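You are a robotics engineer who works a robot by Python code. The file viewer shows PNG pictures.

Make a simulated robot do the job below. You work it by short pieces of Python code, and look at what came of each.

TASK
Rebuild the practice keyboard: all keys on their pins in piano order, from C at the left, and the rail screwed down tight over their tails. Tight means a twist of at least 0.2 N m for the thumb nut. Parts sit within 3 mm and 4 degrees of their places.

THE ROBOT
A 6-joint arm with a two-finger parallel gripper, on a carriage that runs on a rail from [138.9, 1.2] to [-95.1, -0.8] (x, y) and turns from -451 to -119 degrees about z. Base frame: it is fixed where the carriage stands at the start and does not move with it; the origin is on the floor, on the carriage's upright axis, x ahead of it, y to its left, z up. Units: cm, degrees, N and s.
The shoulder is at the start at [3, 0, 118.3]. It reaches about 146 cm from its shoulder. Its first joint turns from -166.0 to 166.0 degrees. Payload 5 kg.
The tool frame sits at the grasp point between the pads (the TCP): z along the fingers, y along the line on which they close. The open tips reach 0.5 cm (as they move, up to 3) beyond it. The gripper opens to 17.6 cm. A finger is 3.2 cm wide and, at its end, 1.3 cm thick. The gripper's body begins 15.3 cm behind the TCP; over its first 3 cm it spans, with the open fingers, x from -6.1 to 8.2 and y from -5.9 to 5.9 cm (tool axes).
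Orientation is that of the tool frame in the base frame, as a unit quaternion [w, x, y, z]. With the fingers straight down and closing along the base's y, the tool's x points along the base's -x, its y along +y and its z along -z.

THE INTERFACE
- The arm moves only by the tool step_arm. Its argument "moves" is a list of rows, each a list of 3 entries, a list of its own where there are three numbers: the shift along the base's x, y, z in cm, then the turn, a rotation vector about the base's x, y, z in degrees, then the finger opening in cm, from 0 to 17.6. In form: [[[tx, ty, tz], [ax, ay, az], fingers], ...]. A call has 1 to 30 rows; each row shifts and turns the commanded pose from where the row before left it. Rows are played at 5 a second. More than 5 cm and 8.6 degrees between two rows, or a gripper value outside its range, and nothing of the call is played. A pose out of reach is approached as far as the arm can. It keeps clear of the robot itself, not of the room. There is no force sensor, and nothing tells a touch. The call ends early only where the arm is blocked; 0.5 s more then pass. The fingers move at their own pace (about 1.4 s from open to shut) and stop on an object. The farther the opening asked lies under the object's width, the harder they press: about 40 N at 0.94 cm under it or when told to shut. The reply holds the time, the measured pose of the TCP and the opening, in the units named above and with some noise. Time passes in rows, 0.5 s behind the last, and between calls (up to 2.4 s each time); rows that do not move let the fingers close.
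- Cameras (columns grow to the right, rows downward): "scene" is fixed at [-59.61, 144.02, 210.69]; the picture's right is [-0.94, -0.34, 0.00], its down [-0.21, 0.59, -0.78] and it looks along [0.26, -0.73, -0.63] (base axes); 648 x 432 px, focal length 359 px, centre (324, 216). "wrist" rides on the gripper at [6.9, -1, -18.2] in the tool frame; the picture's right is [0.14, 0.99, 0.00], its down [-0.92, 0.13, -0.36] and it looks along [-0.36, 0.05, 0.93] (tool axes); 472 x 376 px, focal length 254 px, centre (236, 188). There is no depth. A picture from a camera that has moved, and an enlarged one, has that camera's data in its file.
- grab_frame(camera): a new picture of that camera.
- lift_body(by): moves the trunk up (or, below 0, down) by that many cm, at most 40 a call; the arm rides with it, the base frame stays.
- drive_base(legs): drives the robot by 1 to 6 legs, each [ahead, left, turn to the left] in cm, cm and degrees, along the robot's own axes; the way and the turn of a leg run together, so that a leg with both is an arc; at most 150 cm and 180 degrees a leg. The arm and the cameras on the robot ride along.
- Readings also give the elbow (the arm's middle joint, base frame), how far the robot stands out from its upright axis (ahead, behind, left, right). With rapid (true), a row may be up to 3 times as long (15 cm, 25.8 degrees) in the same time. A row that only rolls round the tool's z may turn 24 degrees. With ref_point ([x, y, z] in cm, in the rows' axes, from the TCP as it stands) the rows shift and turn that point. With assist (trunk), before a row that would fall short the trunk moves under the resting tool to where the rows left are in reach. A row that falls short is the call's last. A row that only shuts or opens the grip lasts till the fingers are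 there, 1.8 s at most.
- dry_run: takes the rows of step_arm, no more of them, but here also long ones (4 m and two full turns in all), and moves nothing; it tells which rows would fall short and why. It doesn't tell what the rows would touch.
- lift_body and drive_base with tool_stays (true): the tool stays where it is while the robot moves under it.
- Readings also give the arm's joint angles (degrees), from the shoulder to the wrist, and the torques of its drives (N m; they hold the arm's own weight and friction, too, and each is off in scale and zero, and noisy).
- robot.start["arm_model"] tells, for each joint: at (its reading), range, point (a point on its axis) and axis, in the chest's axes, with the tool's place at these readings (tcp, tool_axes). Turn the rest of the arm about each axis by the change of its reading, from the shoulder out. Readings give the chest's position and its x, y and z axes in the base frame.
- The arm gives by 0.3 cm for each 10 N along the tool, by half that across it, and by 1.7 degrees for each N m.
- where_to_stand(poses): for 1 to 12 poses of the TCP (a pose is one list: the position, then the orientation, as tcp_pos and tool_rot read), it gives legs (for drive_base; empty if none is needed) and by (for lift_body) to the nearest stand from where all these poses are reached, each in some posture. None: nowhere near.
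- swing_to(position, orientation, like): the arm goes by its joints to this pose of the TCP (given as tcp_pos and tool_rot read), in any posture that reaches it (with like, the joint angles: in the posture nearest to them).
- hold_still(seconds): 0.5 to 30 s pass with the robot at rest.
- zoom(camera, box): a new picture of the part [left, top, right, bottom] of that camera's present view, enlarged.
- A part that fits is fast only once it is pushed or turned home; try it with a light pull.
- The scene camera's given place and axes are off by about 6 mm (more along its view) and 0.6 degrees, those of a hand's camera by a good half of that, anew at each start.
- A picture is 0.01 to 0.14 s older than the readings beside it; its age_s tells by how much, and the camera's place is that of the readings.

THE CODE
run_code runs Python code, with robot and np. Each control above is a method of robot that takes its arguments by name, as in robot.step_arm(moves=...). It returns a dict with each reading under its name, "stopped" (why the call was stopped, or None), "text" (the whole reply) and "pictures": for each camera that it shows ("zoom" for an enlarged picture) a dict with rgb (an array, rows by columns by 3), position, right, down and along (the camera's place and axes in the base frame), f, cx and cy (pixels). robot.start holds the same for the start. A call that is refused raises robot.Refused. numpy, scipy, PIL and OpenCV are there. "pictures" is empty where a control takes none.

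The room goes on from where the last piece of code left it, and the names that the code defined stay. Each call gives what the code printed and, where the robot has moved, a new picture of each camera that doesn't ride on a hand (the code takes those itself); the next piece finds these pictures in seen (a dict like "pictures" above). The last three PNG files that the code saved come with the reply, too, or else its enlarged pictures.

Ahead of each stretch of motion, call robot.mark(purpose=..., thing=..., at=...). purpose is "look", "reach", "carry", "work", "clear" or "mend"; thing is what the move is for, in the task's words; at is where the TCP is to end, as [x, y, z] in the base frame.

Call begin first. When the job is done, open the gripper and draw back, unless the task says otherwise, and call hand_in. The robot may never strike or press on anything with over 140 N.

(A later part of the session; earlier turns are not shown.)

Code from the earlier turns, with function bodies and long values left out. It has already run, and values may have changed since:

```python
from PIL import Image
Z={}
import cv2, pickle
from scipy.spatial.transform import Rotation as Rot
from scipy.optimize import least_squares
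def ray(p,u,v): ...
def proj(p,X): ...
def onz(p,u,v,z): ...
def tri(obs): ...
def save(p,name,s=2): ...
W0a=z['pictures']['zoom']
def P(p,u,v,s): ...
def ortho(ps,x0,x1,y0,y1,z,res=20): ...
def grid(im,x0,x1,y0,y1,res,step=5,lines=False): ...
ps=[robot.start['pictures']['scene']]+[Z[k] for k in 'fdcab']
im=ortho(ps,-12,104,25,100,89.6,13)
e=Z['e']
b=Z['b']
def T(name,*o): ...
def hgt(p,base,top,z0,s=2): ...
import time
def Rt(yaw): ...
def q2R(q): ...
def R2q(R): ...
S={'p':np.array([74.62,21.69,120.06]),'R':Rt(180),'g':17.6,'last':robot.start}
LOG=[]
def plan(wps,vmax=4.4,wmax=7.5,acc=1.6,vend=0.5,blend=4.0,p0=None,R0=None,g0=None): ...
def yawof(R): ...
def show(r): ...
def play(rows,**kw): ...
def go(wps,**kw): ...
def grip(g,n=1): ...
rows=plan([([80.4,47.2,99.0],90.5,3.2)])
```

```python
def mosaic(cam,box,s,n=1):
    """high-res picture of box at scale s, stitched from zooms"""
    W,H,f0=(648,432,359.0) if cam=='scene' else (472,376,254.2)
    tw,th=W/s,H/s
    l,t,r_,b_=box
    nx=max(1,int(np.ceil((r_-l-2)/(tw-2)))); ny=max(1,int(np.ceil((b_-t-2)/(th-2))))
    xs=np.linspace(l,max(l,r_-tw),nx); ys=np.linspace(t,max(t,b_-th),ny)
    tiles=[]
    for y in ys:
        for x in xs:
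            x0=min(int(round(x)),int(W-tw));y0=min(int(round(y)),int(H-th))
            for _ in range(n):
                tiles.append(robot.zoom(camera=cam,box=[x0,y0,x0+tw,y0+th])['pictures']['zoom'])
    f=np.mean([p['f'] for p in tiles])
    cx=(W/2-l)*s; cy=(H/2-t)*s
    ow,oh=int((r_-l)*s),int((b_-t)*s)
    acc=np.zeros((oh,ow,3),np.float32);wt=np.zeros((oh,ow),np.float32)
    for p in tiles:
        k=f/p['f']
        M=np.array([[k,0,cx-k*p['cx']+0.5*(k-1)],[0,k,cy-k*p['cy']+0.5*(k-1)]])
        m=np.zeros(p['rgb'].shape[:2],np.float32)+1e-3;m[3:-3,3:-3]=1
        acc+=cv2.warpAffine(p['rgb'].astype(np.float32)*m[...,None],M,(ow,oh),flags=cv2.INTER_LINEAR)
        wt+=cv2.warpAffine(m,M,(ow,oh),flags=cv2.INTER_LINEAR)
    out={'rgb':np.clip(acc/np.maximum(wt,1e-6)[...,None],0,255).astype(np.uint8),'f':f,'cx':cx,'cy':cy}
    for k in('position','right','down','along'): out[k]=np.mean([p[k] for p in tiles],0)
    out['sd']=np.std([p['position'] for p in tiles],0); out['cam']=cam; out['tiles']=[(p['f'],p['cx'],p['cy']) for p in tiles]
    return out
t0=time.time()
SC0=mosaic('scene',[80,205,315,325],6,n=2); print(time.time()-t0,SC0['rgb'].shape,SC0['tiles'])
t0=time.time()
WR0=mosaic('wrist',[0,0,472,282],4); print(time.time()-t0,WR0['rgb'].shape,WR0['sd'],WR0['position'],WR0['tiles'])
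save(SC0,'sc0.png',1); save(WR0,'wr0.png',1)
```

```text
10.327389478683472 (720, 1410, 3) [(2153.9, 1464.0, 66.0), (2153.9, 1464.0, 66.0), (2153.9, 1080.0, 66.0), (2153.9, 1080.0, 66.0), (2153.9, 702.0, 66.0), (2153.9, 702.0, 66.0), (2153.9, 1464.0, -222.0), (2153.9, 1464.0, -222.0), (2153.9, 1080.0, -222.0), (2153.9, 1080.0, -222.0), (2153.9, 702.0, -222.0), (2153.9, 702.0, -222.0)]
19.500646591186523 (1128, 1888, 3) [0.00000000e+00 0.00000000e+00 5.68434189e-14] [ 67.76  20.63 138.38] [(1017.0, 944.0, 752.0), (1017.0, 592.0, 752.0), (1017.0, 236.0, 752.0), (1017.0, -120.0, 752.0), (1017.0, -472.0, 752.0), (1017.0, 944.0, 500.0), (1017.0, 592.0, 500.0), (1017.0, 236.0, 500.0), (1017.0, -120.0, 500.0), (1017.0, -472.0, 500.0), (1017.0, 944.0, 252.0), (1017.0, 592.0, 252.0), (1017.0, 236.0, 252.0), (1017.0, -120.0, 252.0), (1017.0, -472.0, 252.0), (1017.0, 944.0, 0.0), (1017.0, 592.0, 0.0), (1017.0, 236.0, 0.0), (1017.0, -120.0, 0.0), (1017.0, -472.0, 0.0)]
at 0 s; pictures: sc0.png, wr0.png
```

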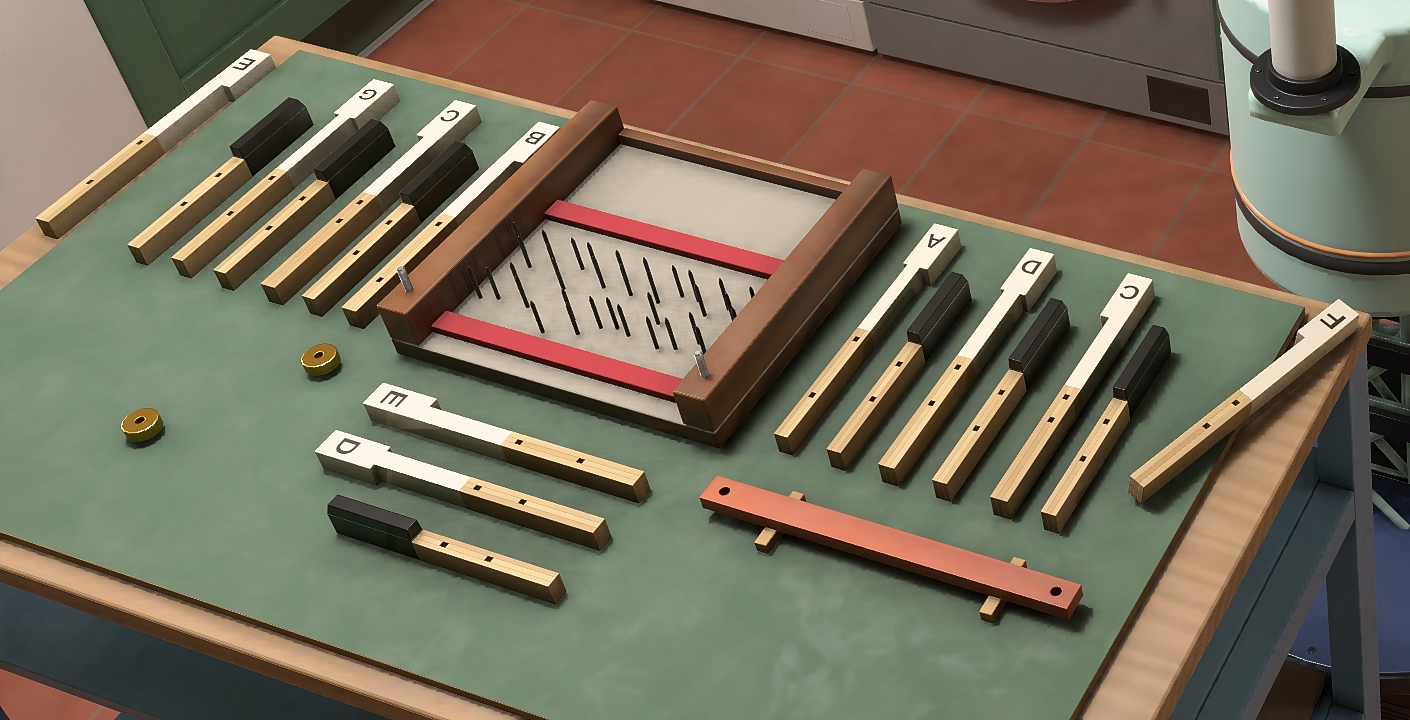

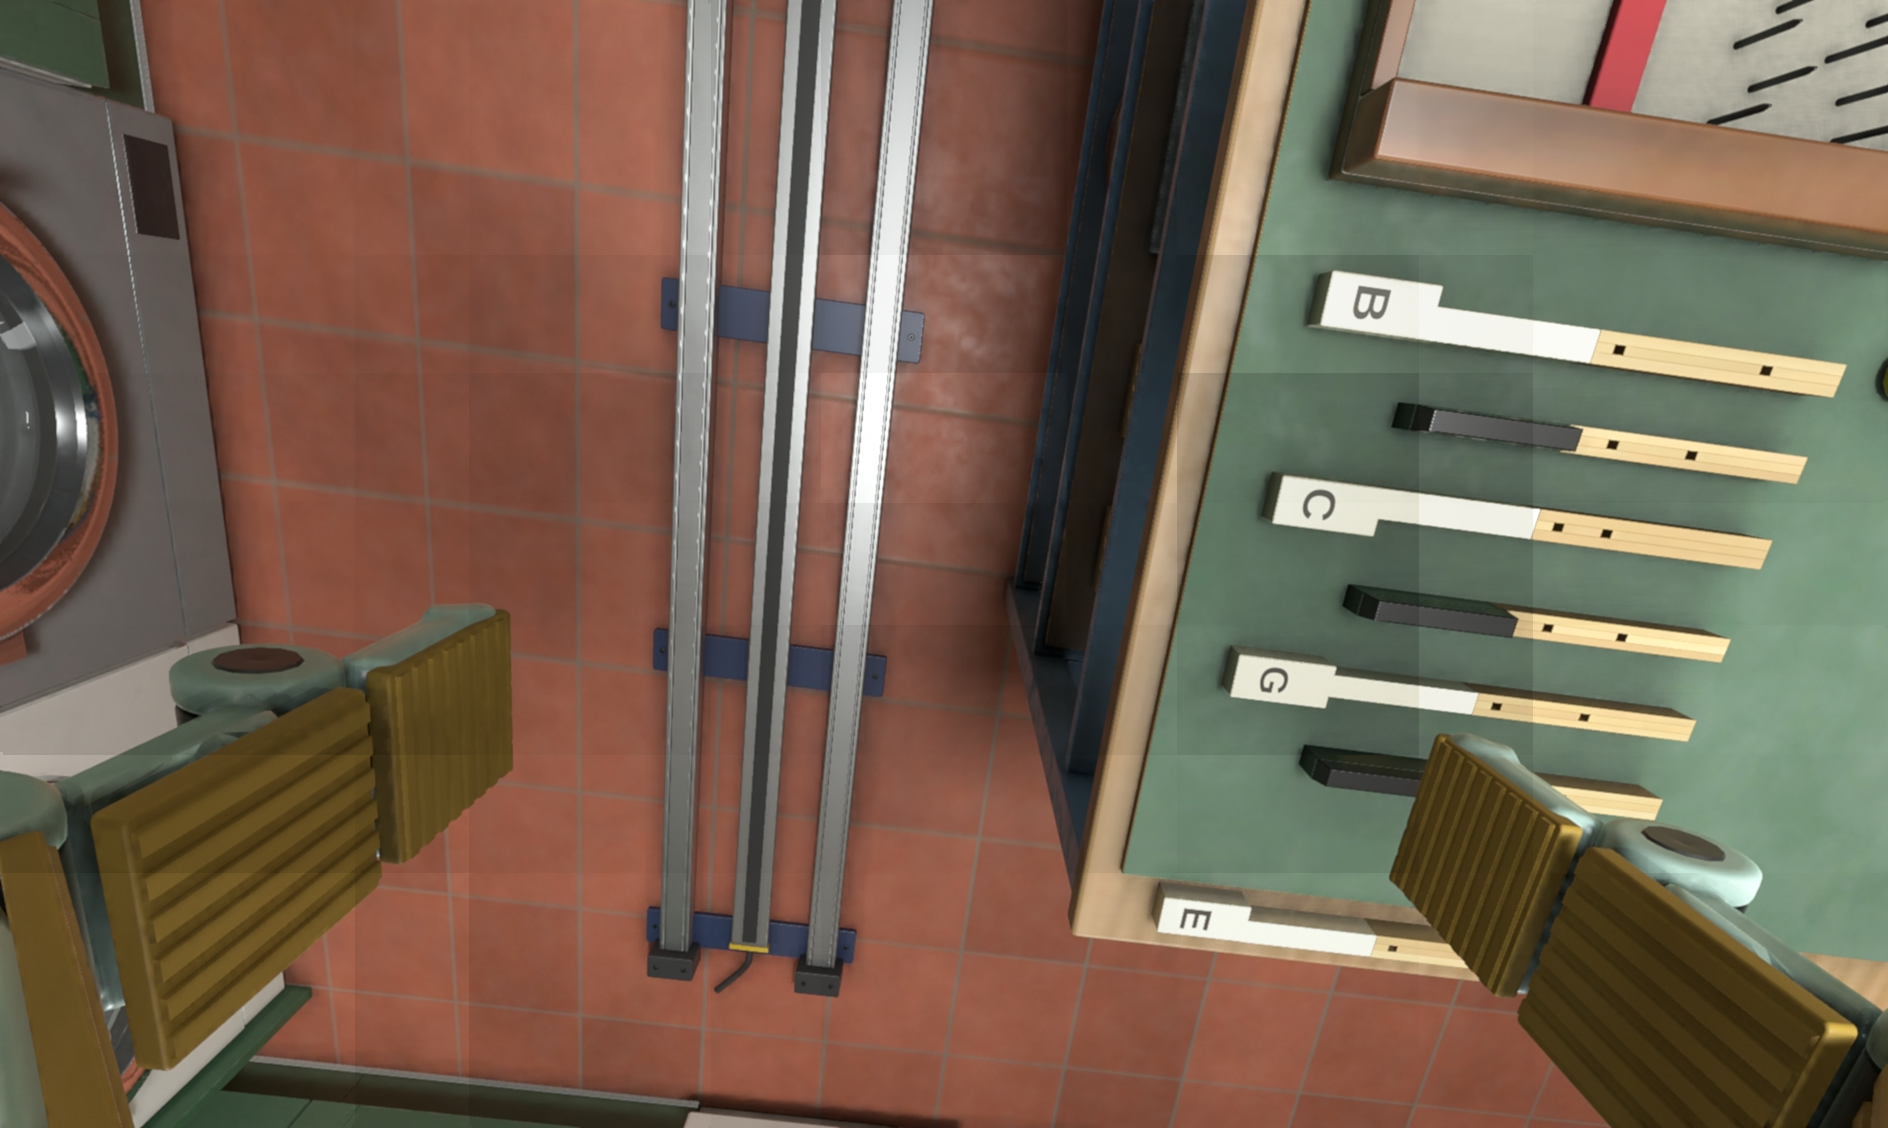

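```python
WR0['tcp']=np.array(robot.start['tcp_pos']);WR0['q']=robot.start['tool_rot']
robot.mark(purpose='reach',thing='G key',at=[80.4,47.3,91.7])
r=go([([80.4,47.3,101],90.5,3.0),([80.4,47.3,96.5],90.5,3.0)])
def wshot(box=(0,0,472,376),s=4):
    m=mosaic('wrist',list(box),s); m['tcp']=np.array(S['last']['tcp_pos']);m['q']=S['last']['tool_rot'];m['cmd']=(S['p'].copy(),S['R'].copy());m['g']=S['last']['gripper_width'];return m
WR1=wshot((0,0,472,376),4); save(WR1,'wr1.png',0.9)
for m in (WR0,WR1):
    R=q2R(m['q']); print((R.T@(m['position']-m['tcp'])).round(3),(R.T@np.c_[m['right'],m['down'],m['along']]).T.round(4))
u,v=proj(robot.start['pictures']['scene'],[80.4,47.3,96]);print(u,v)
SC1=mosaic('scene',[int(u)-54,int(v)-40,int(u)+54,int(v)+32],6); save(SC1,'sc1.png',2)
```

```text
t 3.7 tcp [80.33, 47.26, 96.37] yaw 90.49 zax [-0.    0.16] g 3.05 | cmd [80.4 47.3 96.5] 90.50 | J [-31.4, 49.4, 0.0, 81.7, 0.2, 48.9, 120.7] T [0.82, -71.46, 1.42, -20.05, -0.46, -0.48, -0.28] stop None
[  6.831  -1.084 -18.314] [[ 0.1403  0.9901  0.0011]
 [-0.9225  0.1311 -0.363 ]
 [-0.3594  0.0499  0.9318]]
[  6.859  -0.882 -18.211] [[ 1.394e-01  9.902e-01  8.000e-04]
 [-9.231e-01  1.303e-01 -3.618e-01]
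 [-3.583e-01  4.970e-02  9.323e-01]]
125.98295692085259 221.09294682816503
at 4 s; pictures: scene, wr1.png, sc1.png
```

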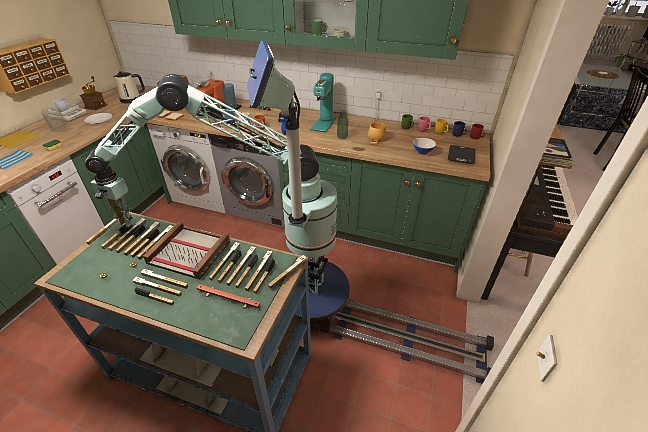

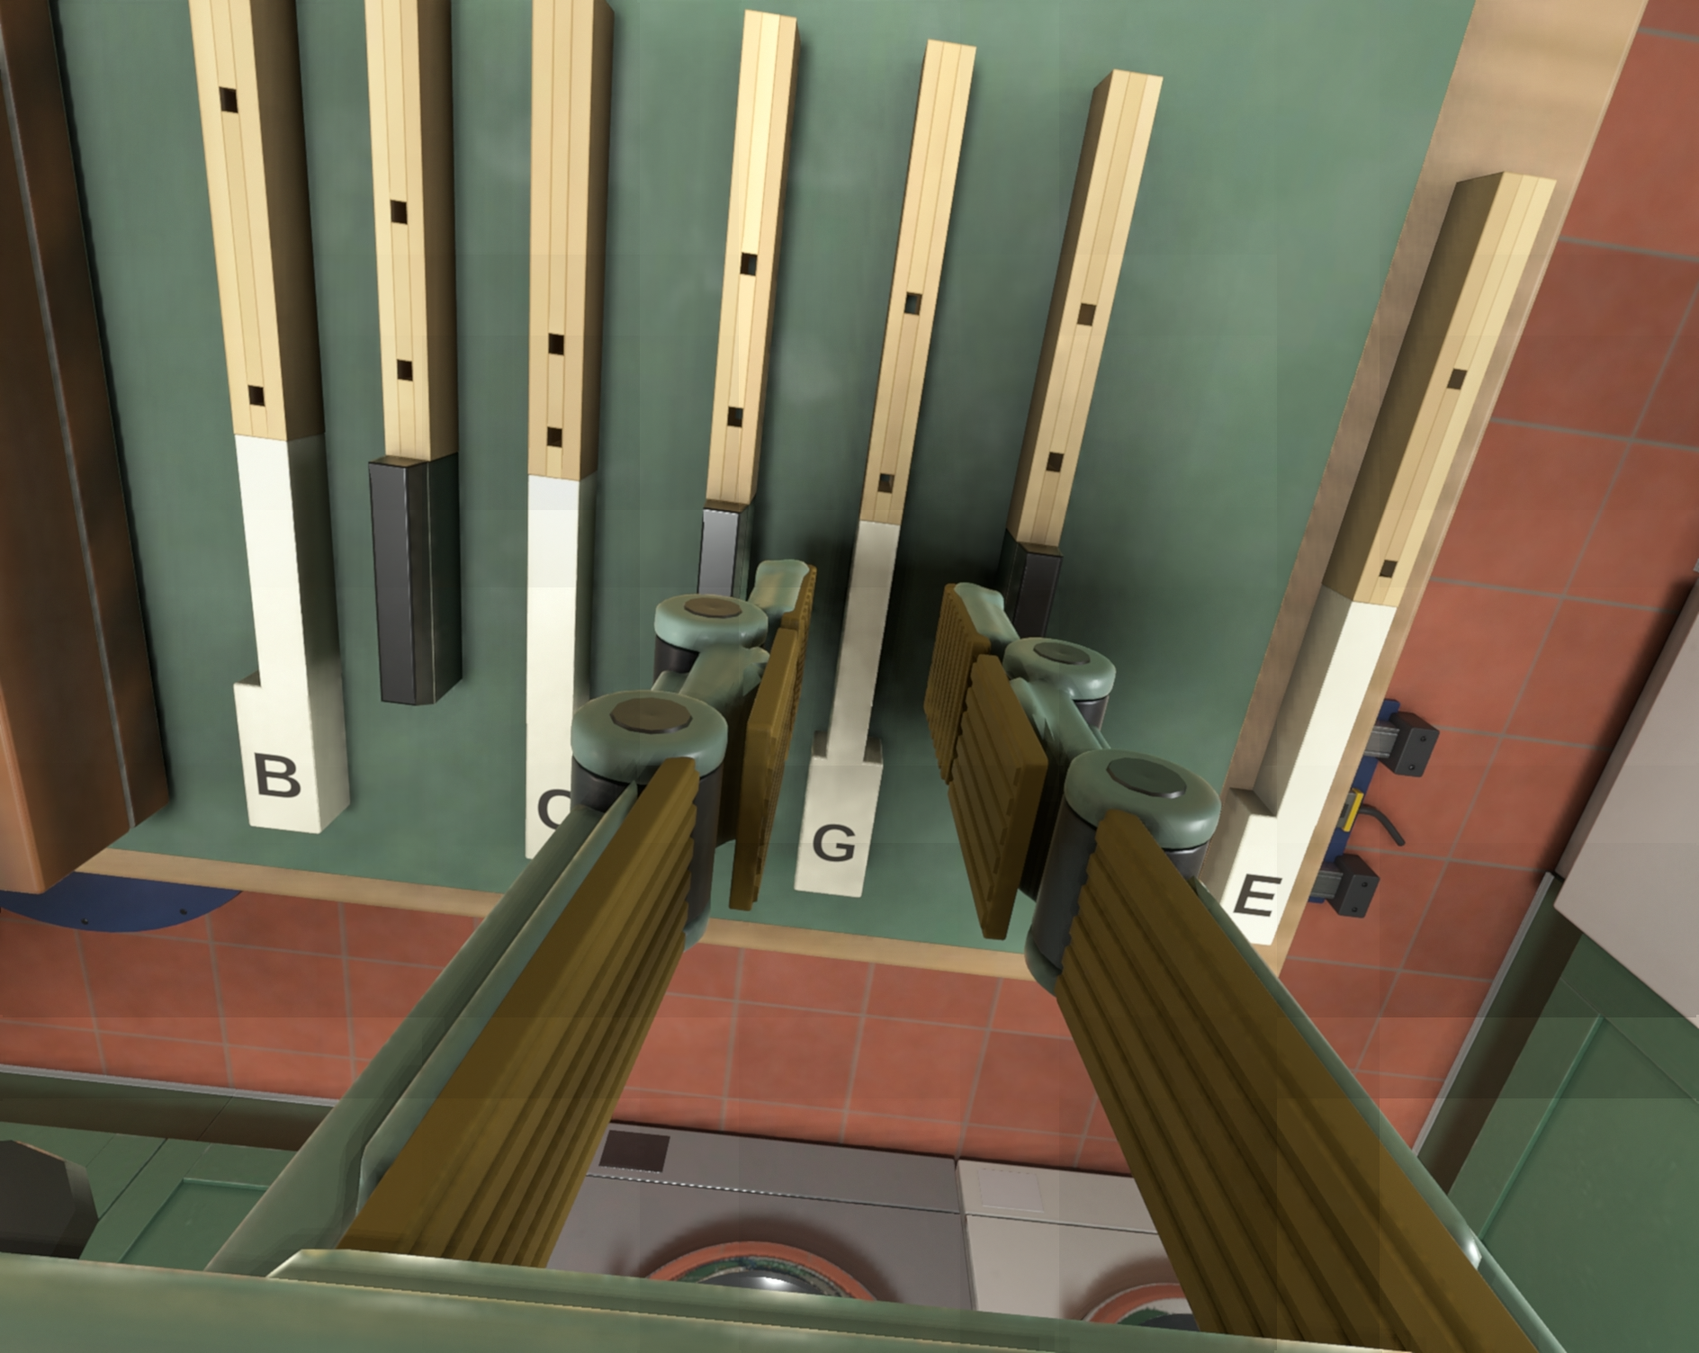

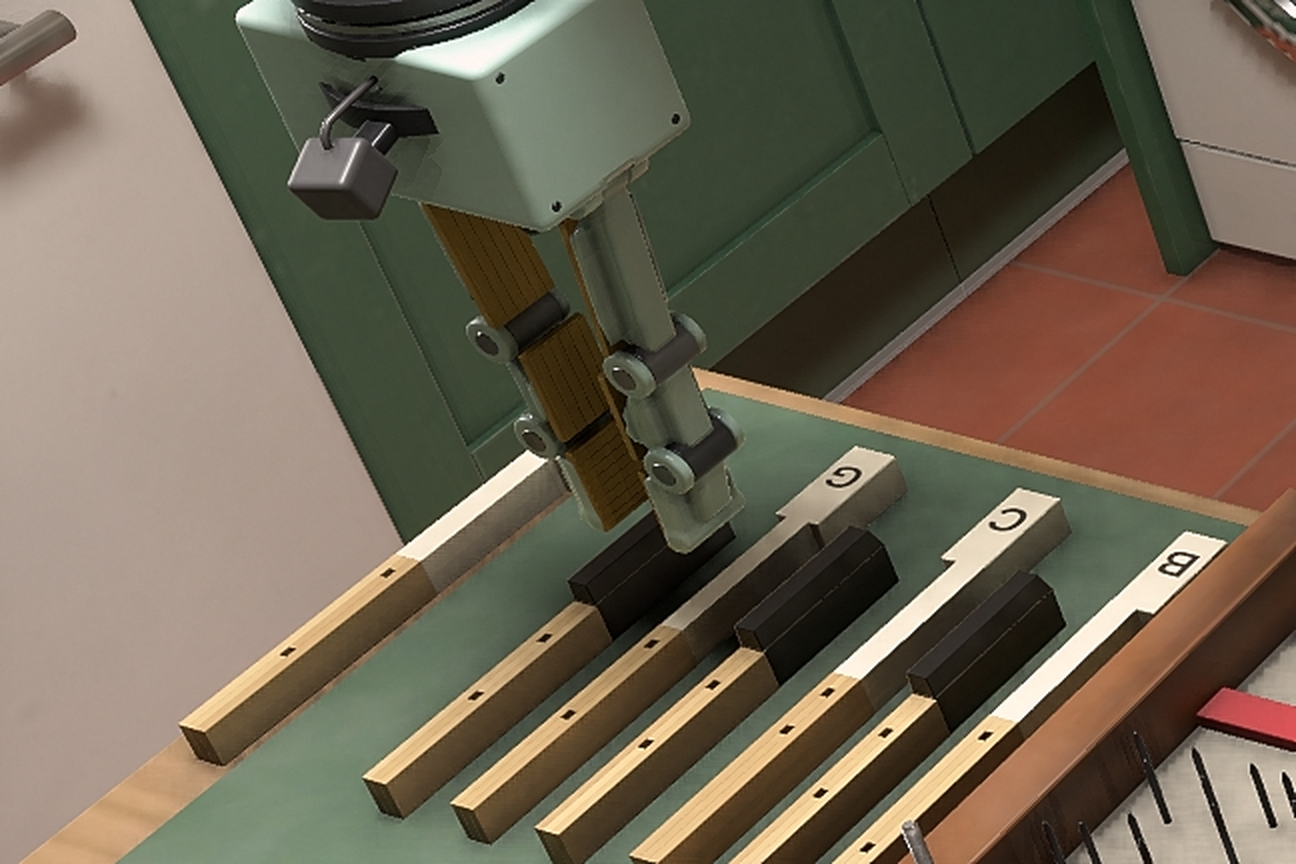

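```python
def blob(p,uv,rad,it=3):
    """centre of a dark hole on light ground near uv (pixel-edge coordinates)"""
    g=p['rgb'].astype(np.float32)[...,0]
    u,v=uv
    for _ in range(it):
        u0,v0=int(round(u-rad)),int(round(v-rad))
        if u0<0 or v0<0: return None
        w=g[v0:v0+2*rad+1,u0:u0+2*rad+1]
        if w.shape!=(2*rad+1,2*rad+1): return None
        k=8;W=cv2.resize(w,None,fx=k,fy=k,interpolation=cv2.INTER_CUBIC)
        hi=np.percentile(w,70);c=w[rad//2:-(rad//2),rad//2:-(rad//2)];lo=c.min()
        m=(W<lo+(hi-lo)*0.55).astype(np.uint8)
        n,lab,st,cen=cv2.connectedComponentsWithStats(m)
        best=None
        for i in range(1,n):
            x,y,ww,hh,a=st[i]
            if x==0 or y==0 or x+ww==W.shape[1] or y+hh==W.shape[0] or a<4*k*k: continue
            d=np.hypot(cen[i][0]-W.shape[1]/2,cen[i][1]-W.shape[0]/2)
            if best is None or d<best[0]: best=(d,i)
        if best is None: return None
        c=cen[best[1]];u,v=u0+(c[0]+0.5)/k,v0+(c[1]+0.5)/k
    return np.array([u,v]),st[best[1]][4]/k/k
H={'B':[(63.48,50.37,89.6),(63.41,57.26,89.6)],'k1':[(67.41,51.62,89.6),(67.36,55.41,89.6)],'C2':[(71.37,50.47,89.64),(71.35,52.85,89.64)],
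'k2':[(76.15,51.7,89.66),(76.12,55.51,89.6)],'G':[(80.43,50.56,89.68),(80.39,55.22,89.63)],'k3':[(85.05,51.75,89.65),(85.03,55.55,89.65)],'E2':[(95.42,50.15,88.83),(95.38,55.55,88.83)],
'A':[(24.05,50.1,89.6),(24.0,56.25,89.6)],'k4':[(19.55,51.3,89.6),(19.52,55.1,89.6)],'D1':[(15.15,50.05,89.6),(15.13,53.95,89.6)],'k5':[(10.75,51.25,89.6),(10.73,55.05,89.6)],
'C1':[(5.9,50.0,89.6),(5.9,52.4,89.6)],'k6':[(1.92,51.15,89.6),(1.9,54.95,89.6)],'F':[(-6.3,46.2,89.6),(-5.2,49.0,89.6)],
'E1':[(41.75,67.55,89.6),(36.35,67.5,89.6)],'D2':[(41.75,72.1,89.6),(37.85,72.1,89.6)],'k7':[(40.5,77.15,89.6),(36.7,77.1,89.6)]}
OBS=[]  # (view name, point name, u, v, sigma px)
VIEWS={'SC0':SC0,'WR0':WR0,'WR1':WR1,'SC1':SC1}
PT={}
for k,hs in H.items():
    for i,h in enumerate(hs):
        PT[f'{k}.{i}']=np.array(h,float)
        for vn,rad in(('SC0',9),('WR0',14),('WR1',22)):
            if vn!='SC0' and (h[0]<60): continue
            if vn=='WR0' and (k=='k3' or (k=='E2' and i==1)): continue
            uv=proj(VIEWS[vn],h);b_=blob(VIEWS[vn],uv,rad)
            if b_ is None: print('miss',k,i,vn,uv.round(1));continue
            OBS.append((vn,f'{k}.{i}',*b_[0],0.4))
            print(k,i,vn,b_[0].round(1),(b_[0]-uv).round(1),round(b_[1]))
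print(WR1['position'])
```

```text
B 0 SC0 [438.6 224. ] [-0.5  0.6] 19
B 0 WR0 [1619.3  350. ] [-0.2 -0.5] 95
miss B 0 WR1 [248.9 420. ]
B 1 SC0 [379.8 279.8] [-0.8  0.6] 21
B 1 WR0 [1766.2  370.8] [-1.  -0.9] 96
miss B 1 WR1 [214.3  78.5]
k1 0 SC0 [388.9 222.4] [-0.8  0.3] 19
k1 0 WR0 [1612.8  444.9] [-0.4 -0.6] 85
miss k1 0 WR1 [417.6 390.3]
k1 1 SC0 [356.2 252.7] [-1.   0.3] 20
k1 1 WR0 [1691.4  455.6] [-0.9 -0.6] 86
miss k1 1 WR1 [409.  207.9]
C2 0 SC0 [359.9 202.2] [-0.7  0.4] 17
C2 0 WR0 [1558.2  527.4] [-0.8 -0.9] 79
miss C2 0 WR1 [588.  467.3]
C2 1 SC0 [339.3 220.8] [-0.9  0.5] 19
C2 1 WR0 [1606.6  533.8] [-0.8 -1. ] 77
miss C2 1 WR1 [589.6 361. ]
k2 0 SC0 [302.6 198.4] [-1.1  0.5] 18
k2 0 WR0 [1547.9  628.2] [-0.7 -1.2] 68
miss k2 0 WR1 [793.5 445. ]
k2 1 SC0 [268.9 228. ] [-1.3 -0.1] 20
k2 1 WR0 [1621.7  637.7] [-0.6 -1.3] 68
miss k2 1 WR1 [808.8 268.3]
G 0 SC0 [271.8 177.9] [-1.1  0.4] 18
G 0 WR0 [1496.5  706.7] [-0.7 -1.5] 62
miss G 0 WR1 [965.6 521. ]
G 1 SC0 [230.3 213.4] [-1.3 -0.2] 18
G 1 WR0 [1584.2  717.6] [-1.2 -1.6] 62
miss G 1 WR1 [995.9 313.1]
k3 0 SC0 [218.5 175. ] [-0.5  0.7] 17
miss k3 0 WR1 [1163.5  500. ]
k3 1 SC0 [183.9 203.9] [-0.4  0.8] 19
miss k3 1 WR1 [1200.2  330.3]
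E2 0 SC0 [140.  142.5] [-1.8 -0.3] 15
E2 0 WR0 [1392.7  948.7] [-1.3 -1.9] 43
miss E2 0 WR1 [1535.4  619.1]
E2 1 SC0 [ 89.9 181.9] [-1.8 -0.4] 17
miss E2 1 WR1 [1613.7  400.4]
A 0 SC0 [856.2 339.1] [-0.7  0.3] 24
A 1 SC0 [812.2 395. ] [-0.9  0.3] 26
k4 0 SC0 [899.1 364. ] [-0.3  0. ] 24
k4 1 SC0 [872.6 399.1] [-0.3  0.1] 25
D1 0 SC0 [957.8 367.1] [-0.6  0.2] 24
D1 1 SC0 [931.6 403.2] [-0.4  0.2] 26
k5 0 SC0 [1001.4  392.3] [-0.1 -0.1] 25
k5 1 SC0 [976.3 428.4] [-0.  -0.1] 27
C1 0 SC0 [1066.1  397. ] [-0.6 -0.1] 26
C1 1 SC0 [1051.   419.8] [-0.5  0.1] 27
k6 0 SC0 [1106.5  421.6] [-0.7  0.2] 27
k6 1 SC0 [1082.9  458.7] [-0.6  0.2] 29
F 0 SC0 [1235.8  402.8] [0.1 0.3] 28
F 1 SC0 [1206.7  425.9] [0.1 0.7] 29
E1 0 SC0 [518.9 442.2] [-0.7  0.4] 27
E1 1 SC0 [580.5 460.8] [-0.7  0.5] 28
D2 0 SC0 [477.5 487.8] [-0.6  0.8] 30
D2 1 SC0 [522.5 501.9] [-0.2  0.5] 31
k7 0 SC0 [444.1 544.6] [-0.1  0.1] 32
k7 1 SC0 [488.8 559. ] [-0.4  0.4] 33
[ 79.39  54.06 114.6 ]
at 4 s; pictures: none, as the robot has not moved
```

```python
seeds={'B.0':(256,395),'B.1':(229,100),'k1.0':(405,370),'k1.1':(399,212),'C2.0':(554,437),'C2.1':(556,344),'k2.0':(735,416),'k2.1':(748,264),'G.0':(886,483),'G.1':(913,303),'k3.0':(1055,462),'k3.1':(1086,314),'E2.0':(1388,569),'E2.1':(1457,379)}
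for k,uv in seeds.items():
    b_=blob(WR1,np.array(uv)/0.9,20); OBS.append(('WR1',k,*b_[0],0.5))
for k in ['B','k1','C2','k2','G','k3','E2']:
    for i in (0,1):
        b_=blob(SC1,proj(SC1,PT[f'{k}.{i}']),9)
        if b_ is not None: OBS.append(('SC1',f'{k}.{i}',*b_[0],0.4))
CAL={'wrist':np.zeros(6),'scene':np.zeros(6)}
def corr(p,cal=None,dv=None):
    """camera with mount error applied (in the camera's own axes)"""
    c=(cal or CAL)[p['cam']]
    A=np.c_[p['right'],p['down'],p['along']]
    U,_,Vt=np.linalg.svd(A);A=U@Vt
    q=dict(p);pos=np.array(p['position'])+A@c[:3]
    A=A@Rot.from_rotvec(np.radians(c[3:])).as_matrix()
    if dv is not None:
        pos=pos+dv[:3];A=Rot.from_rotvec(np.radians(dv[3:])).as_matrix()@A
    q['position']=pos;q['right'],q['down'],q['along']=A.T
    return q
DV={}
def BA(extra=None,sv=(0.03,0.04),verbose=True):
    names=sorted({o[1] for o in OBS}); wv=sorted({o[0] for o in OBS if VIEWS[o[0]]['cam']=='wrist'})
    x0=np.r_[CAL['wrist'],CAL['scene'],np.concatenate([DV.get(v,np.zeros(6)) for v in wv]),np.concatenate([PT[n] for n in names])]
    ni={n:i for i,n in enumerate(names)};byv={}
    for o in OBS: byv.setdefault(o[0],[]).append(o)
    byv={v:(np.array([ni[o[1]] for o in os]),np.array([o[2:4] for o in os]),np.array([o[4] for o in os])) for v,os in byv.items()}
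    def un(x):
        return {'wrist':x[:6],'scene':x[6:12]},{v:x[12+6*i:18+6*i] for i,v in enumerate(wv)},x[12+6*len(wv):].reshape(-1,3)
    def res(x):
        cal,dv,X=un(x);r=[]
        for v,(ii,uv,sg) in byv.items():
            r.append(((proj(corr(VIEWS[v],cal,dv.get(v)),X[ii])-uv)/sg[:,None]).ravel())
        r+= [cal['wrist']/np.array([.3,.3,.4,.35,.35,.35]),cal['scene']/np.array([.6,.6,1.0,.6,.6,.6])]
        for v in wv: r.append(dv[v]/np.array([sv[0]]*3+[sv[1]]*3))
        r.append(((X-x0[12+6*len(wv):].reshape(-1,3))/20).ravel())
        if extra: r.append(np.atleast_1d(extra({n:X[i] for n,i in ni.items()})))
        return np.concatenate(r)
    s=least_squares(res,x0,loss='soft_l1',f_scale=2)
    cal,dv,X=un(s.x);CAL.update(cal);DV.update(dv)
    for n,i in ni.items(): PT[n]=X[i]
    C=np.linalg.inv(s.jac.T@s.jac);sd=np.sqrt(np.diag(C))
    if verbose:
        print('wrist',cal['wrist'].round(3),sd[:6].round(3));print('scene',cal['scene'].round(3),sd[6:12].round(3))
        for v,(ii,uv,sg) in byv.items():
            e_=proj(corr(VIEWS[v],cal,dv.get(v)),X[ii])-uv;print(v,len(ii),'rms %.2f max %.2f'%(np.sqrt((e_**2).mean()),np.abs(e_).max()),dv[v].round(3) if v in dv else '')
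flat=[k for k in H if k not in('E2','F')]
def ex(X):
    z=np.array([X[f'{k}.{i}'][2] for k in flat for i in(0,1)]);r=list((z-z.mean())/0.01)
    r+=[(X['F.0'][2]-z.mean())/0.5,(X['F.1'][2]-z.mean())/0.5]
    return np.array(r)
BA(ex)
for k in H:
    a,b_=PT[k+'.0'],PT[k+'.1'];d=b_-a;print(k,a.round(2),b_.round(2),'len %.2f yaw %.2f'%(np.linalg.norm(d),np.degrees(np.arctan2(d[1],d[0]))))
def crop(p,box,name,s):
    im=Image.fromarray(p['rgb']).crop(box);im.resize((int(im.width*s),int(im.height*s)),Image.BICUBIC).save(name)
crop(SC1,(240,180,400,300),'c1.png',8); crop(WR1,(780,580,1180,900),'c2.png',3)
```

```text
wrist [-0.367 -0.176 -0.172 -0.057 -0.227  0.134] [0.096 0.169 0.346 0.103 0.087 0.185]
scene [ 0.025  0.046  0.278 -0.011  0.058 -0.079] [0.494 0.454 0.701 0.161 0.148 0.164]
SC0 34 rms 0.02 max 0.06 
WR0 11 rms 0.05 max 0.10 [ 0.001 -0.002 -0.002 -0.003  0.001  0.004]
WR1 14 rms 0.04 max 0.12 [-0.001  0.003  0.002 -0.002 -0.001 -0.006]
SC1 13 rms 0.03 max 0.09 
B [63.42 50.13 89.12] [63.36 57.04 89.13] len 6.91 yaw 90.53
k1 [67.39 51.36 89.13] [67.35 55.17 89.13] len 3.80 yaw 90.53
C2 [71.38 50.2  89.12] [71.36 52.6  89.13] len 2.40 yaw 90.56
k2 [76.2  51.44 89.13] [76.16 55.24 89.13] len 3.80 yaw 90.50
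G [80.51 50.28 89.13] [80.47 54.93 89.13] len 4.65 yaw 90.49
k3 [85.   51.51 89.13] [84.97 55.32 89.13] len 3.81 yaw 90.44
E2 [95.67 49.8  88.22] [95.64 55.21 88.22] len 5.40 yaw 90.33
A [24.05 49.78 89.13] [24.   55.94 89.13] len 6.16 yaw 90.42
k4 [19.53 50.94 89.13] [19.5  54.75 89.13] len 3.81 yaw 90.48
D1 [15.14 49.71 89.13] [15.11 53.61 89.13] len 3.91 yaw 90.49
k5 [10.72 50.86 89.13] [10.69 54.67 89.13] len 3.81 yaw 90.40
C1 [ 5.9  49.62 89.13] [ 5.88 52.04 89.13] len 2.42 yaw 90.53
k6 [ 1.91 50.79 89.13] [ 1.88 54.6  89.13] len 3.81 yaw 90.47
F [-6.38 45.81 89.13] [-5.29 48.65 89.13] len 3.04 yaw 69.07
E1 [41.73 67.29 89.13] [36.32 67.24 89.13] len 5.41 yaw -179.47
D2 [41.69 71.86 89.13] [37.79 71.83 89.13] len 3.90 yaw -179.47
k7 [40.45 76.86 89.13] [36.66 76.83 89.13] len 3.80 yaw -179.58
at 4 s; pictures: c1.png, c2.png
```

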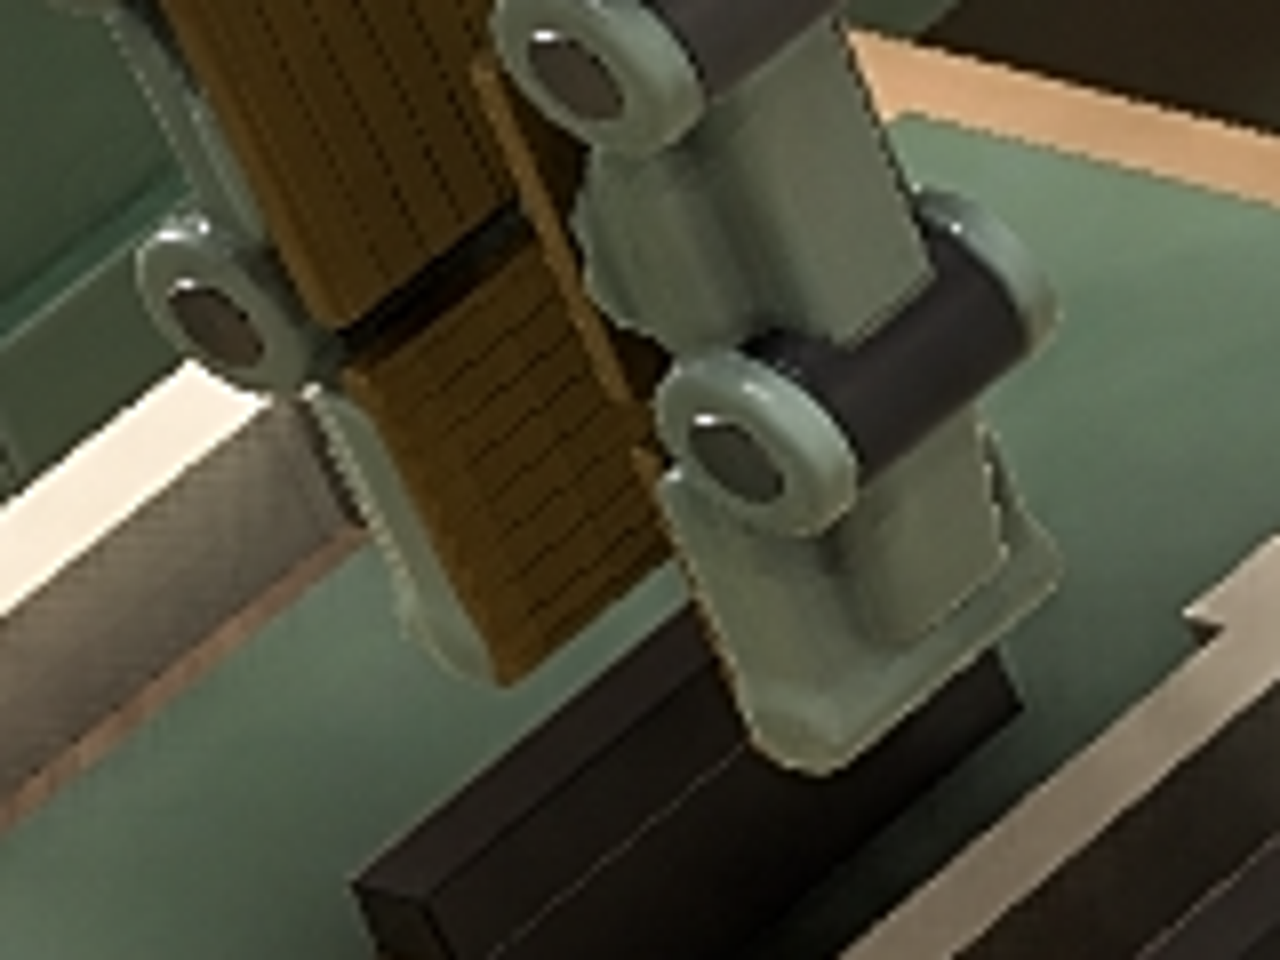

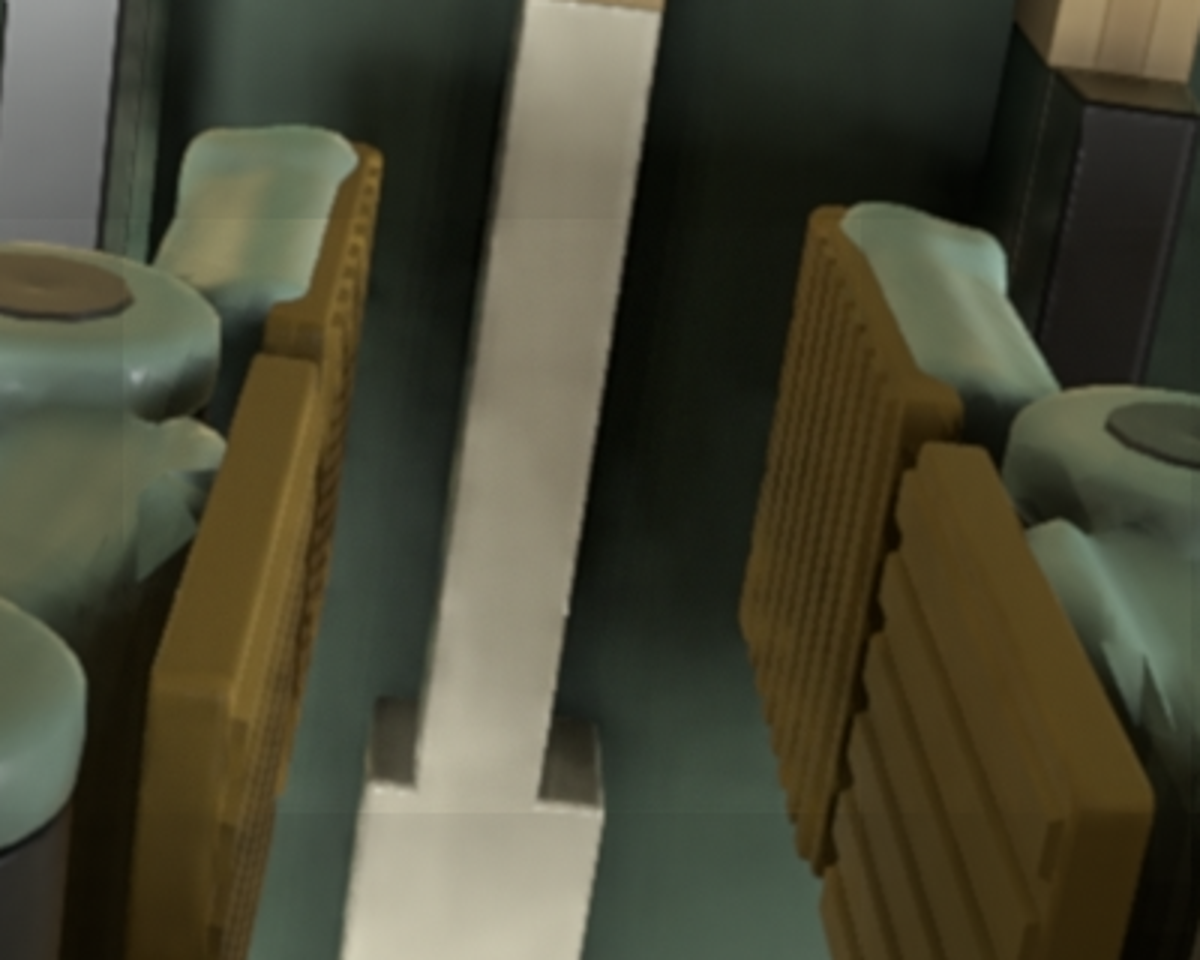

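```python
def C(vn): return corr(VIEWS[vn],None,DV.get(vn))
s1,w1,s0,w0=C('SC1'),C('WR1'),C('SC0'),C('WR0')
tcp=np.array([80.33,47.26,96.37]);R=q2R(WR1['q'])
Mn=np.array([6.86,-1.0,-18.25])
tcp_c=WR1['position']-R@Mn;print('tcp by camera',tcp_c.round(2))
X=T('right pad tip corner',(s1,240+503/8,180+686/8),(w1,780+812/3,580+209/3));print(R.T@(X-tcp_c))
X2=T('right pad top corner',(s1,240+358/8,180+378/8),(w1,780+895/3,580+395/3));print(R.T@(X2-tcp_c))
X3=T('left pad tip corner',(s1,240+762/8,180+750/8),(w1,780+383/3,580+150/3));print(R.T@(X3-tcp_c))
for uv in[(812,209),(740,615),(383,150)]:
    Y=onz(w1,780+uv[0]/3,580+uv[1]/3,X[2]);print(uv,Y.round(2),(R.T@(Y-tcp_c)).round(2))
# G key shoulder top / bottom
print('G shoulder',hgt(w1,(780+602/3,580+808/3),(780+598/3,580+727/3),89.13,1))
for uv in [(526,0),(662,12),(418,788),(538,800),(362,787),(604,808)]:
    print(uv,onz(w1,780+uv[0]/3,580+uv[1]/3,89.13).round(2))
Zc={k:corr(dict(Z[k],cam='scene')) for k in Z};W0ac=corr(dict(W0a,cam='wrist'),None,DV['WR0'])
e=Zc['e'];b=Zc['b']
T('E2 front tip',P(e,338,216,2),P(W0ac,977,183,2.5))
T('D# front tip',P(e,352,262,2),P(W0ac,1056,117,2.5))
T('D# front base',P(e,396,377,2),P(W0ac,945,154,2.5))
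T('D2 front tip',P(e,443,244,2),P(W0ac,1032,36,2.5))
T('cheek',P(b,521,116,2),P(W0ac,303,268,2.5));T('cheek',P(b,572,130,2),P(W0ac,335,134,2.5))
```

```text
tcp by camera [80.45 47.26 96.33]
right pad tip corner [82.   48.95 93.89] [0.065, 0.065]
[1.6697508  1.57123447 2.44700724]
right pad top corner [82.07 48.96 98.02] [0.037, 0.037]
[ 1.69511712  1.64054131 -1.68077522]
left pad tip corner [78.92 48.81 93.72] [0.025, 0.025]
[ 1.55407094 -1.51138458  2.6111262 ]
(812, 209) [81.98 48.89 93.89] [1.61 1.54 2.45]
(740, 615) [82.01 45.76 93.89] [-1.52  1.55  2.44]
(383, 150) [78.93 48.88 93.89] [ 1.62 -1.5   2.45]
G shoulder (array([81.77, 41.71, 89.13]), np.float64(87.35), np.float64(0.49))
(526, 0) [79.94 49.11 89.13]
(662, 12) [81.1  49.18 89.13]
(418, 788) [80.04 41.67 89.13]
(538, 800) [81.17 41.71 89.13]
(362, 787) [79.53 41.6  89.13]
(604, 808) [81.79 41.72 89.13]
E2 front tip [54.5  50.53 92.51] [0.022, 0.022]
D# front tip [53.12 51.7  92.6 ] [0.015, 0.015]
D# front base [53.08 51.75 89.13] [0.014, 0.014]
D2 front tip [51.7  50.51 92.54] [0.027, 0.027]
cheek [58.22 35.89 92.71] [0.008, 0.008]
cheek [55.6  35.88 92.67] [0.024, 0.024]
at 4 s; pictures: none, as the robot has not moved
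```

```python
r=go([([80.48,47.28,90.8],90.5,3.0)],vmax=2.5)
r=grip(0.55)
WR2=wshot((118,0,354,282),4); save(WR2,'wr2.png',1.2)
print((WR2['position']-q2R(WR2['q'])@Mn).round(2))
SC2=mosaic('scene',[80,195,188,267],6); save(SC2,'sc2.png',2)
```

```text
t 5.0 tcp [80.44, 47.28, 90.72] yaw 90.65 zax [-0.    0.16] g 3.05 | cmd [80.48 47.28 90.8 ] 90.50 | J [-31.3, 52.6, 0.0, 82.5, 0.2, 44.8, 120.6] T [-0.01, -73.72, 2.45, -20.86, -0.75, -0.55, -0.16] stop None
t 5.7 tcp [80.44, 47.27, 90.74] yaw 90.65 zax [-0.    0.16] g 1.17 | cmd [80.48 47.28 90.8 ] 90.50 | J [-31.3, 52.5, 0.0, 82.6, 0.2, 44.8, 120.6] T [0.43, -73.55, 0.9, -19.65, -0.64, -0.56, -0.36] stop None
[80.51 47.12 90.82]
at 6 s; pictures: scene, wr2.png, sc2.png
```

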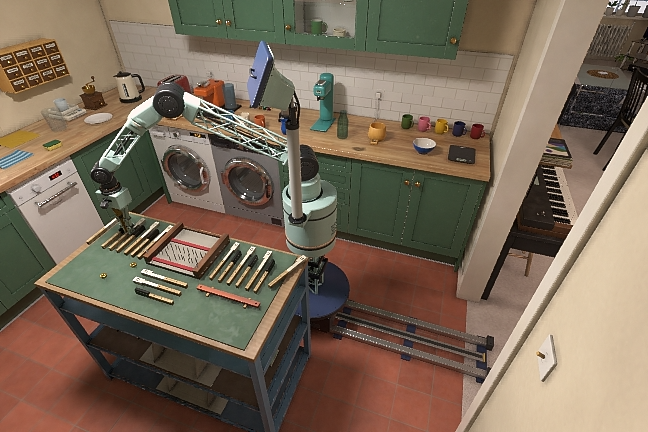

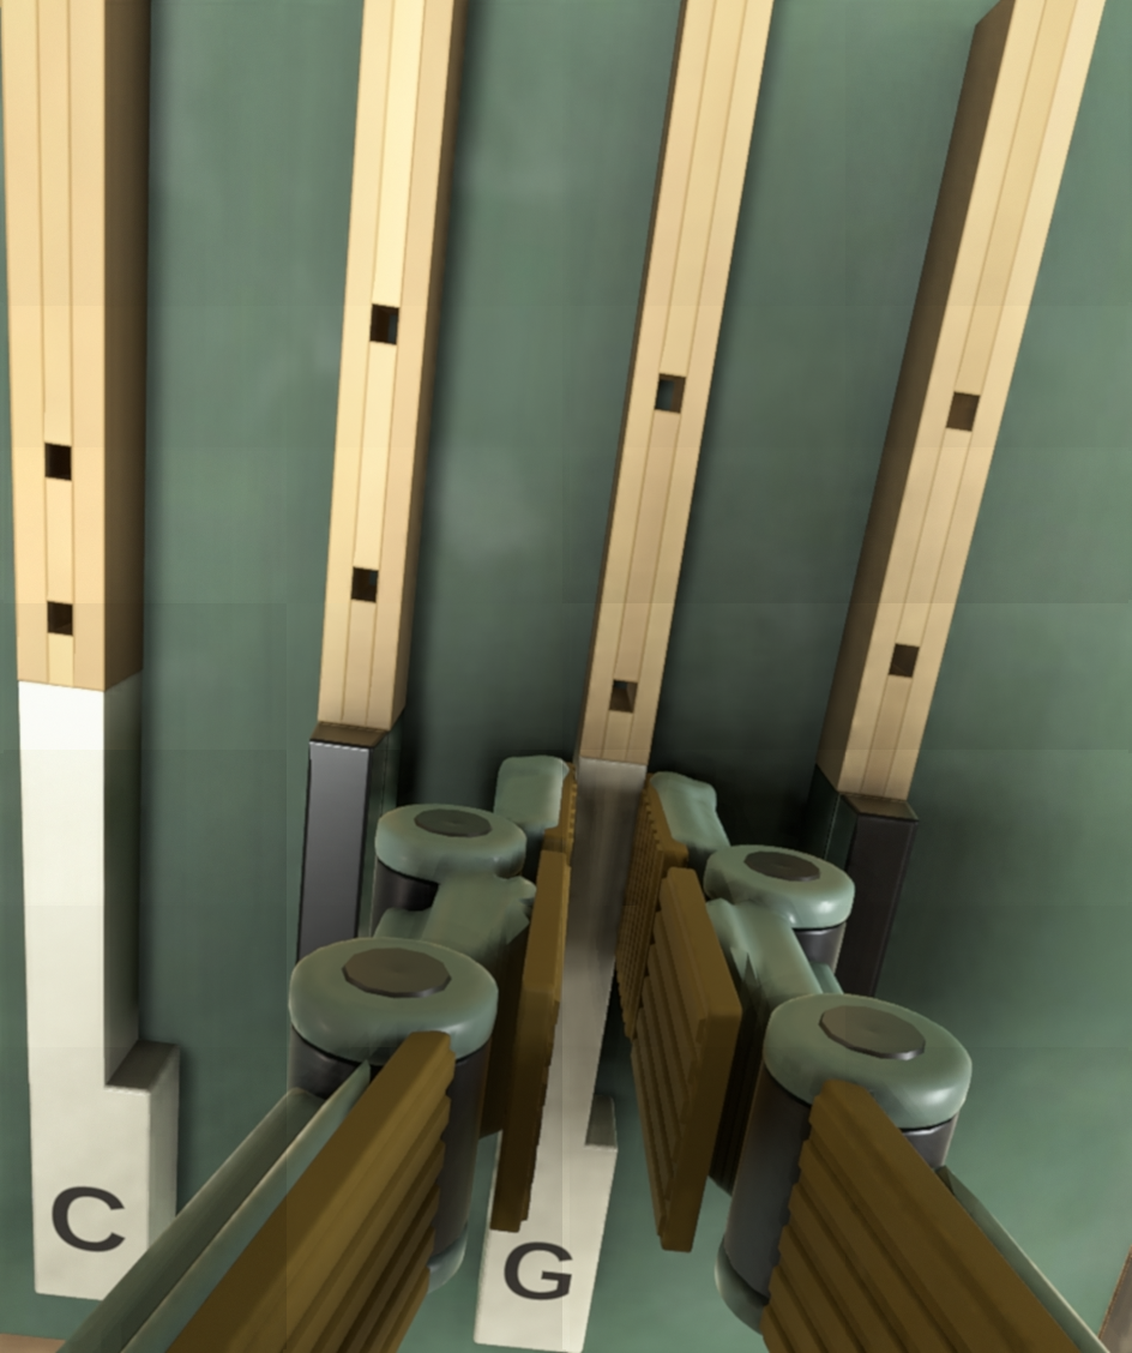

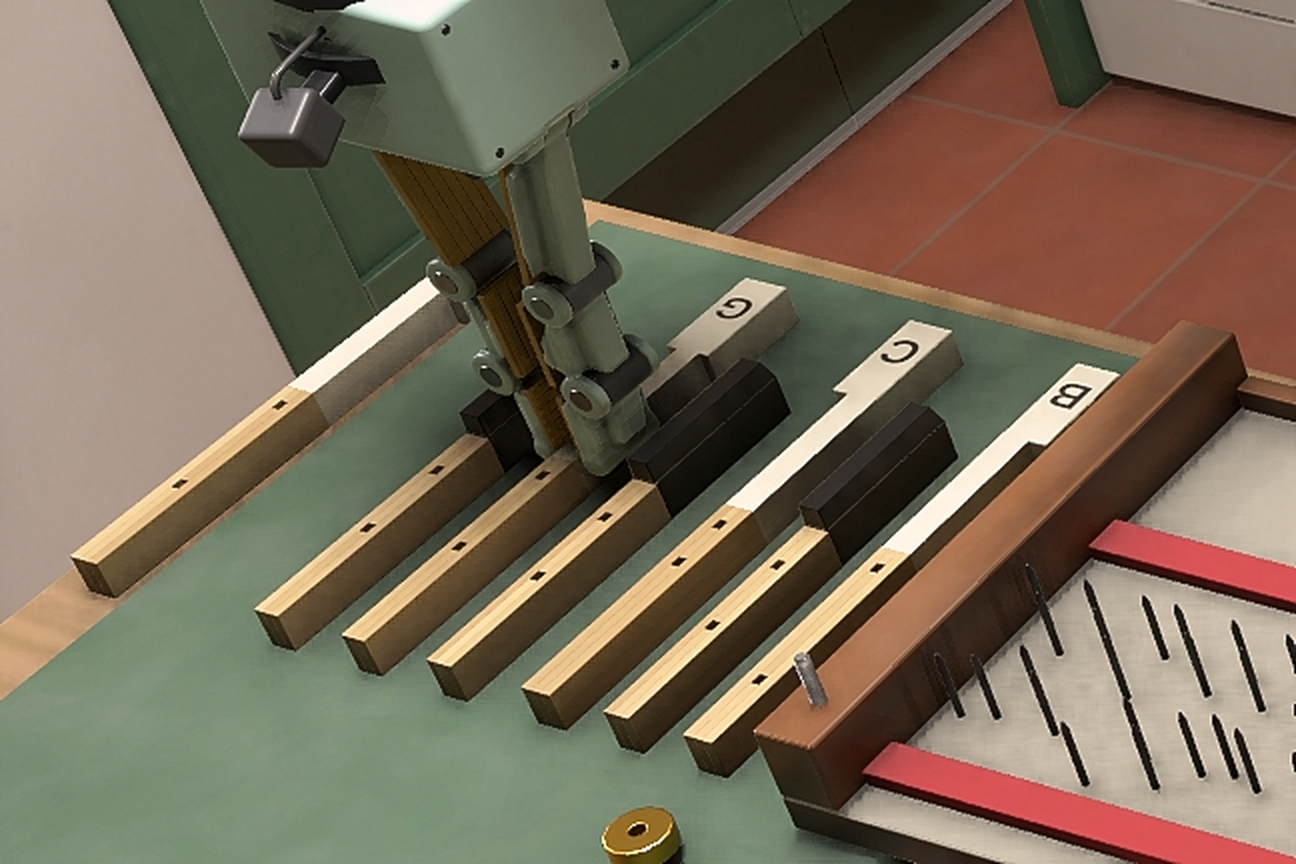

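```python
VIEWS['WR2']=WR2;VIEWS['SC2']=SC2
def addholes(vn,keys,rad,sg=0.5,pre=None):
    p=pre or C(vn)
    for k in keys:
        for i in(0,1):
            uv=proj(p,PT[f'{k}.{i}']);b_=blob(p,uv,rad)
            if b_ is not None: OBS.append((vn,f'{k}.{i}',*b_[0],sg))
            else: print('miss',k,i)
addholes('WR2',['C2','k2','k3'],28)
BA(ex,sv=(0.08,0.08))
w2=C('WR2');ZT=PT['G.0'][2];print('key top',ZT)
for i in(0,1):
    b_=blob(w2,proj(w2,PT[f'G.{i}']),26);print(b_,onz(w2,*b_[0],ZT).round(3),PT[f'G.{i}'].round(3))
e=corr(dict(Z['e'],cam='scene'));W0ac=corr(dict(W0a,cam='wrist'),None,DV['WR0'])
X=T('D2 front tip',P(e,443,244,2),P(W0ac,1032,36,2.5));ZP=X[2]
tips={'E2':(338,216),'D2':(443,244),'C2':(547,272),'B':(604,288),'A':(709,316),'G':(806,343),'F':(911,371),'E1':(969,388),'D1':(1080,418),'C1':(1191,449)}
PIN={k:onz(e,u/2,v/2,ZP) for k,(u,v) in tips.items()}
for k,v in PIN.items(): print(k,v.round(2))
for uv in [(173,374),(240,378),(327,361),(402,499),(515,458),(528,503),(614,483),(673,486),(714,511),(821,467),(819,556),(885,559),(973,540),(999,592)]:
    print(uv,onz(e,uv[0]/2,uv[1]/2,ZP).round(2))
```

```text
wrist [-0.369 -0.17  -0.166 -0.062 -0.218  0.113] [0.118 0.184 0.347 0.137 0.102 0.188]
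scene [-0.054  0.007  0.482  0.005  0.055 -0.092] [0.504 0.454 0.763 0.161 0.15  0.164]
SC0 34 rms 0.02 max 0.06 
WR0 11 rms 0.04 max 0.11 [ 0.007 -0.015 -0.001 -0.004  0.007  0.003]
WR1 14 rms 0.04 max 0.10 [-0.016 -0.032  0.035 -0.028  0.    -0.013]
SC1 13 rms 0.03 max 0.09 
WR2 6 rms 0.03 max 0.08 [ 0.007  0.05  -0.032  0.016  0.003  0.   ]
key top 89.18994962247588
(array([519.80806844, 580.51559274]), np.float64(522.265625)) [80.554 50.219 89.19 ] [80.493 50.228 89.19 ]
(array([558.73970077, 327.94475266]), np.float64(680.515625)) [80.505 54.869 89.19 ] [80.453 54.87  89.19 ]
D2 front tip [51.72 50.45 92.6 ] [0.027, 0.027]
E2 [54.48 50.48 92.6 ]
D2 [51.7  50.44 92.6 ]
C2 [48.96 50.41 92.6 ]
B [47.46 50.4  92.6 ]
A [44.74 50.36 92.6 ]
G [42.22 50.36 92.6 ]
F [39.54 50.32 92.6 ]
E1 [38.04 50.33 92.6 ]
D1 [35.24 50.3  92.6 ]
C1 [32.44 50.3  92.6 ]
(173, 374) [54.53 55.83 92.6 ]
(240, 378) [53.08 55.44 92.6 ]
(327, 361) [51.66 54.36 92.6 ]
(402, 499) [47.37 57.29 92.6 ]
(515, 458) [45.9  55.45 92.6 ]
(528, 503) [44.77 56.48 92.6 ]
(614, 483) [43.43 55.36 92.6 ]
(673, 486) [42.19 55.01 92.6 ]
(714, 511) [40.9  55.34 92.6 ]
(821, 467) [39.57 53.45 92.6 ]
(819, 556) [37.98 55.7  92.6 ]
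(885, 559) [36.61 55.3  92.6 ]
(973, 540) [35.2  54.19 92.6 ]
(999, 592) [33.77 55.3  92.6 ]
at 6 s; pictures: none, as the robot has not moved
```

```python
robot.mark(purpose='carry',thing='G key',at=[42.15,47.42,93.1])
r=go([([80.48,47.28,101.8],None,None),([42.15,47.42,101.8],90.4,None),([42.15,47.42,97.0],None,None)],blend=5)
WR3=wshot((0,0,472,282),4); save(WR3,'wr3.png',1)
SC3=mosaic('scene',[135,205,243,277],6); save(SC3,'sc3.png',2)
```

```text
t 8.4 tcp [49.93, 47.5, 101.68] yaw 90.65 zax [0.16 0.  ] g 1.17 | cmd [42.15 47.42 97.  ] 90.40 | J [-45.4, 30.6, 0.0, 116.0, 0.1, 33.3, 134.7] T [-0.91, -52.1, 2.51, -15.42, -1.24, -0.89, 0.52] stop None
at 8 s; pictures: scene, wr3.png, sc3.png
```

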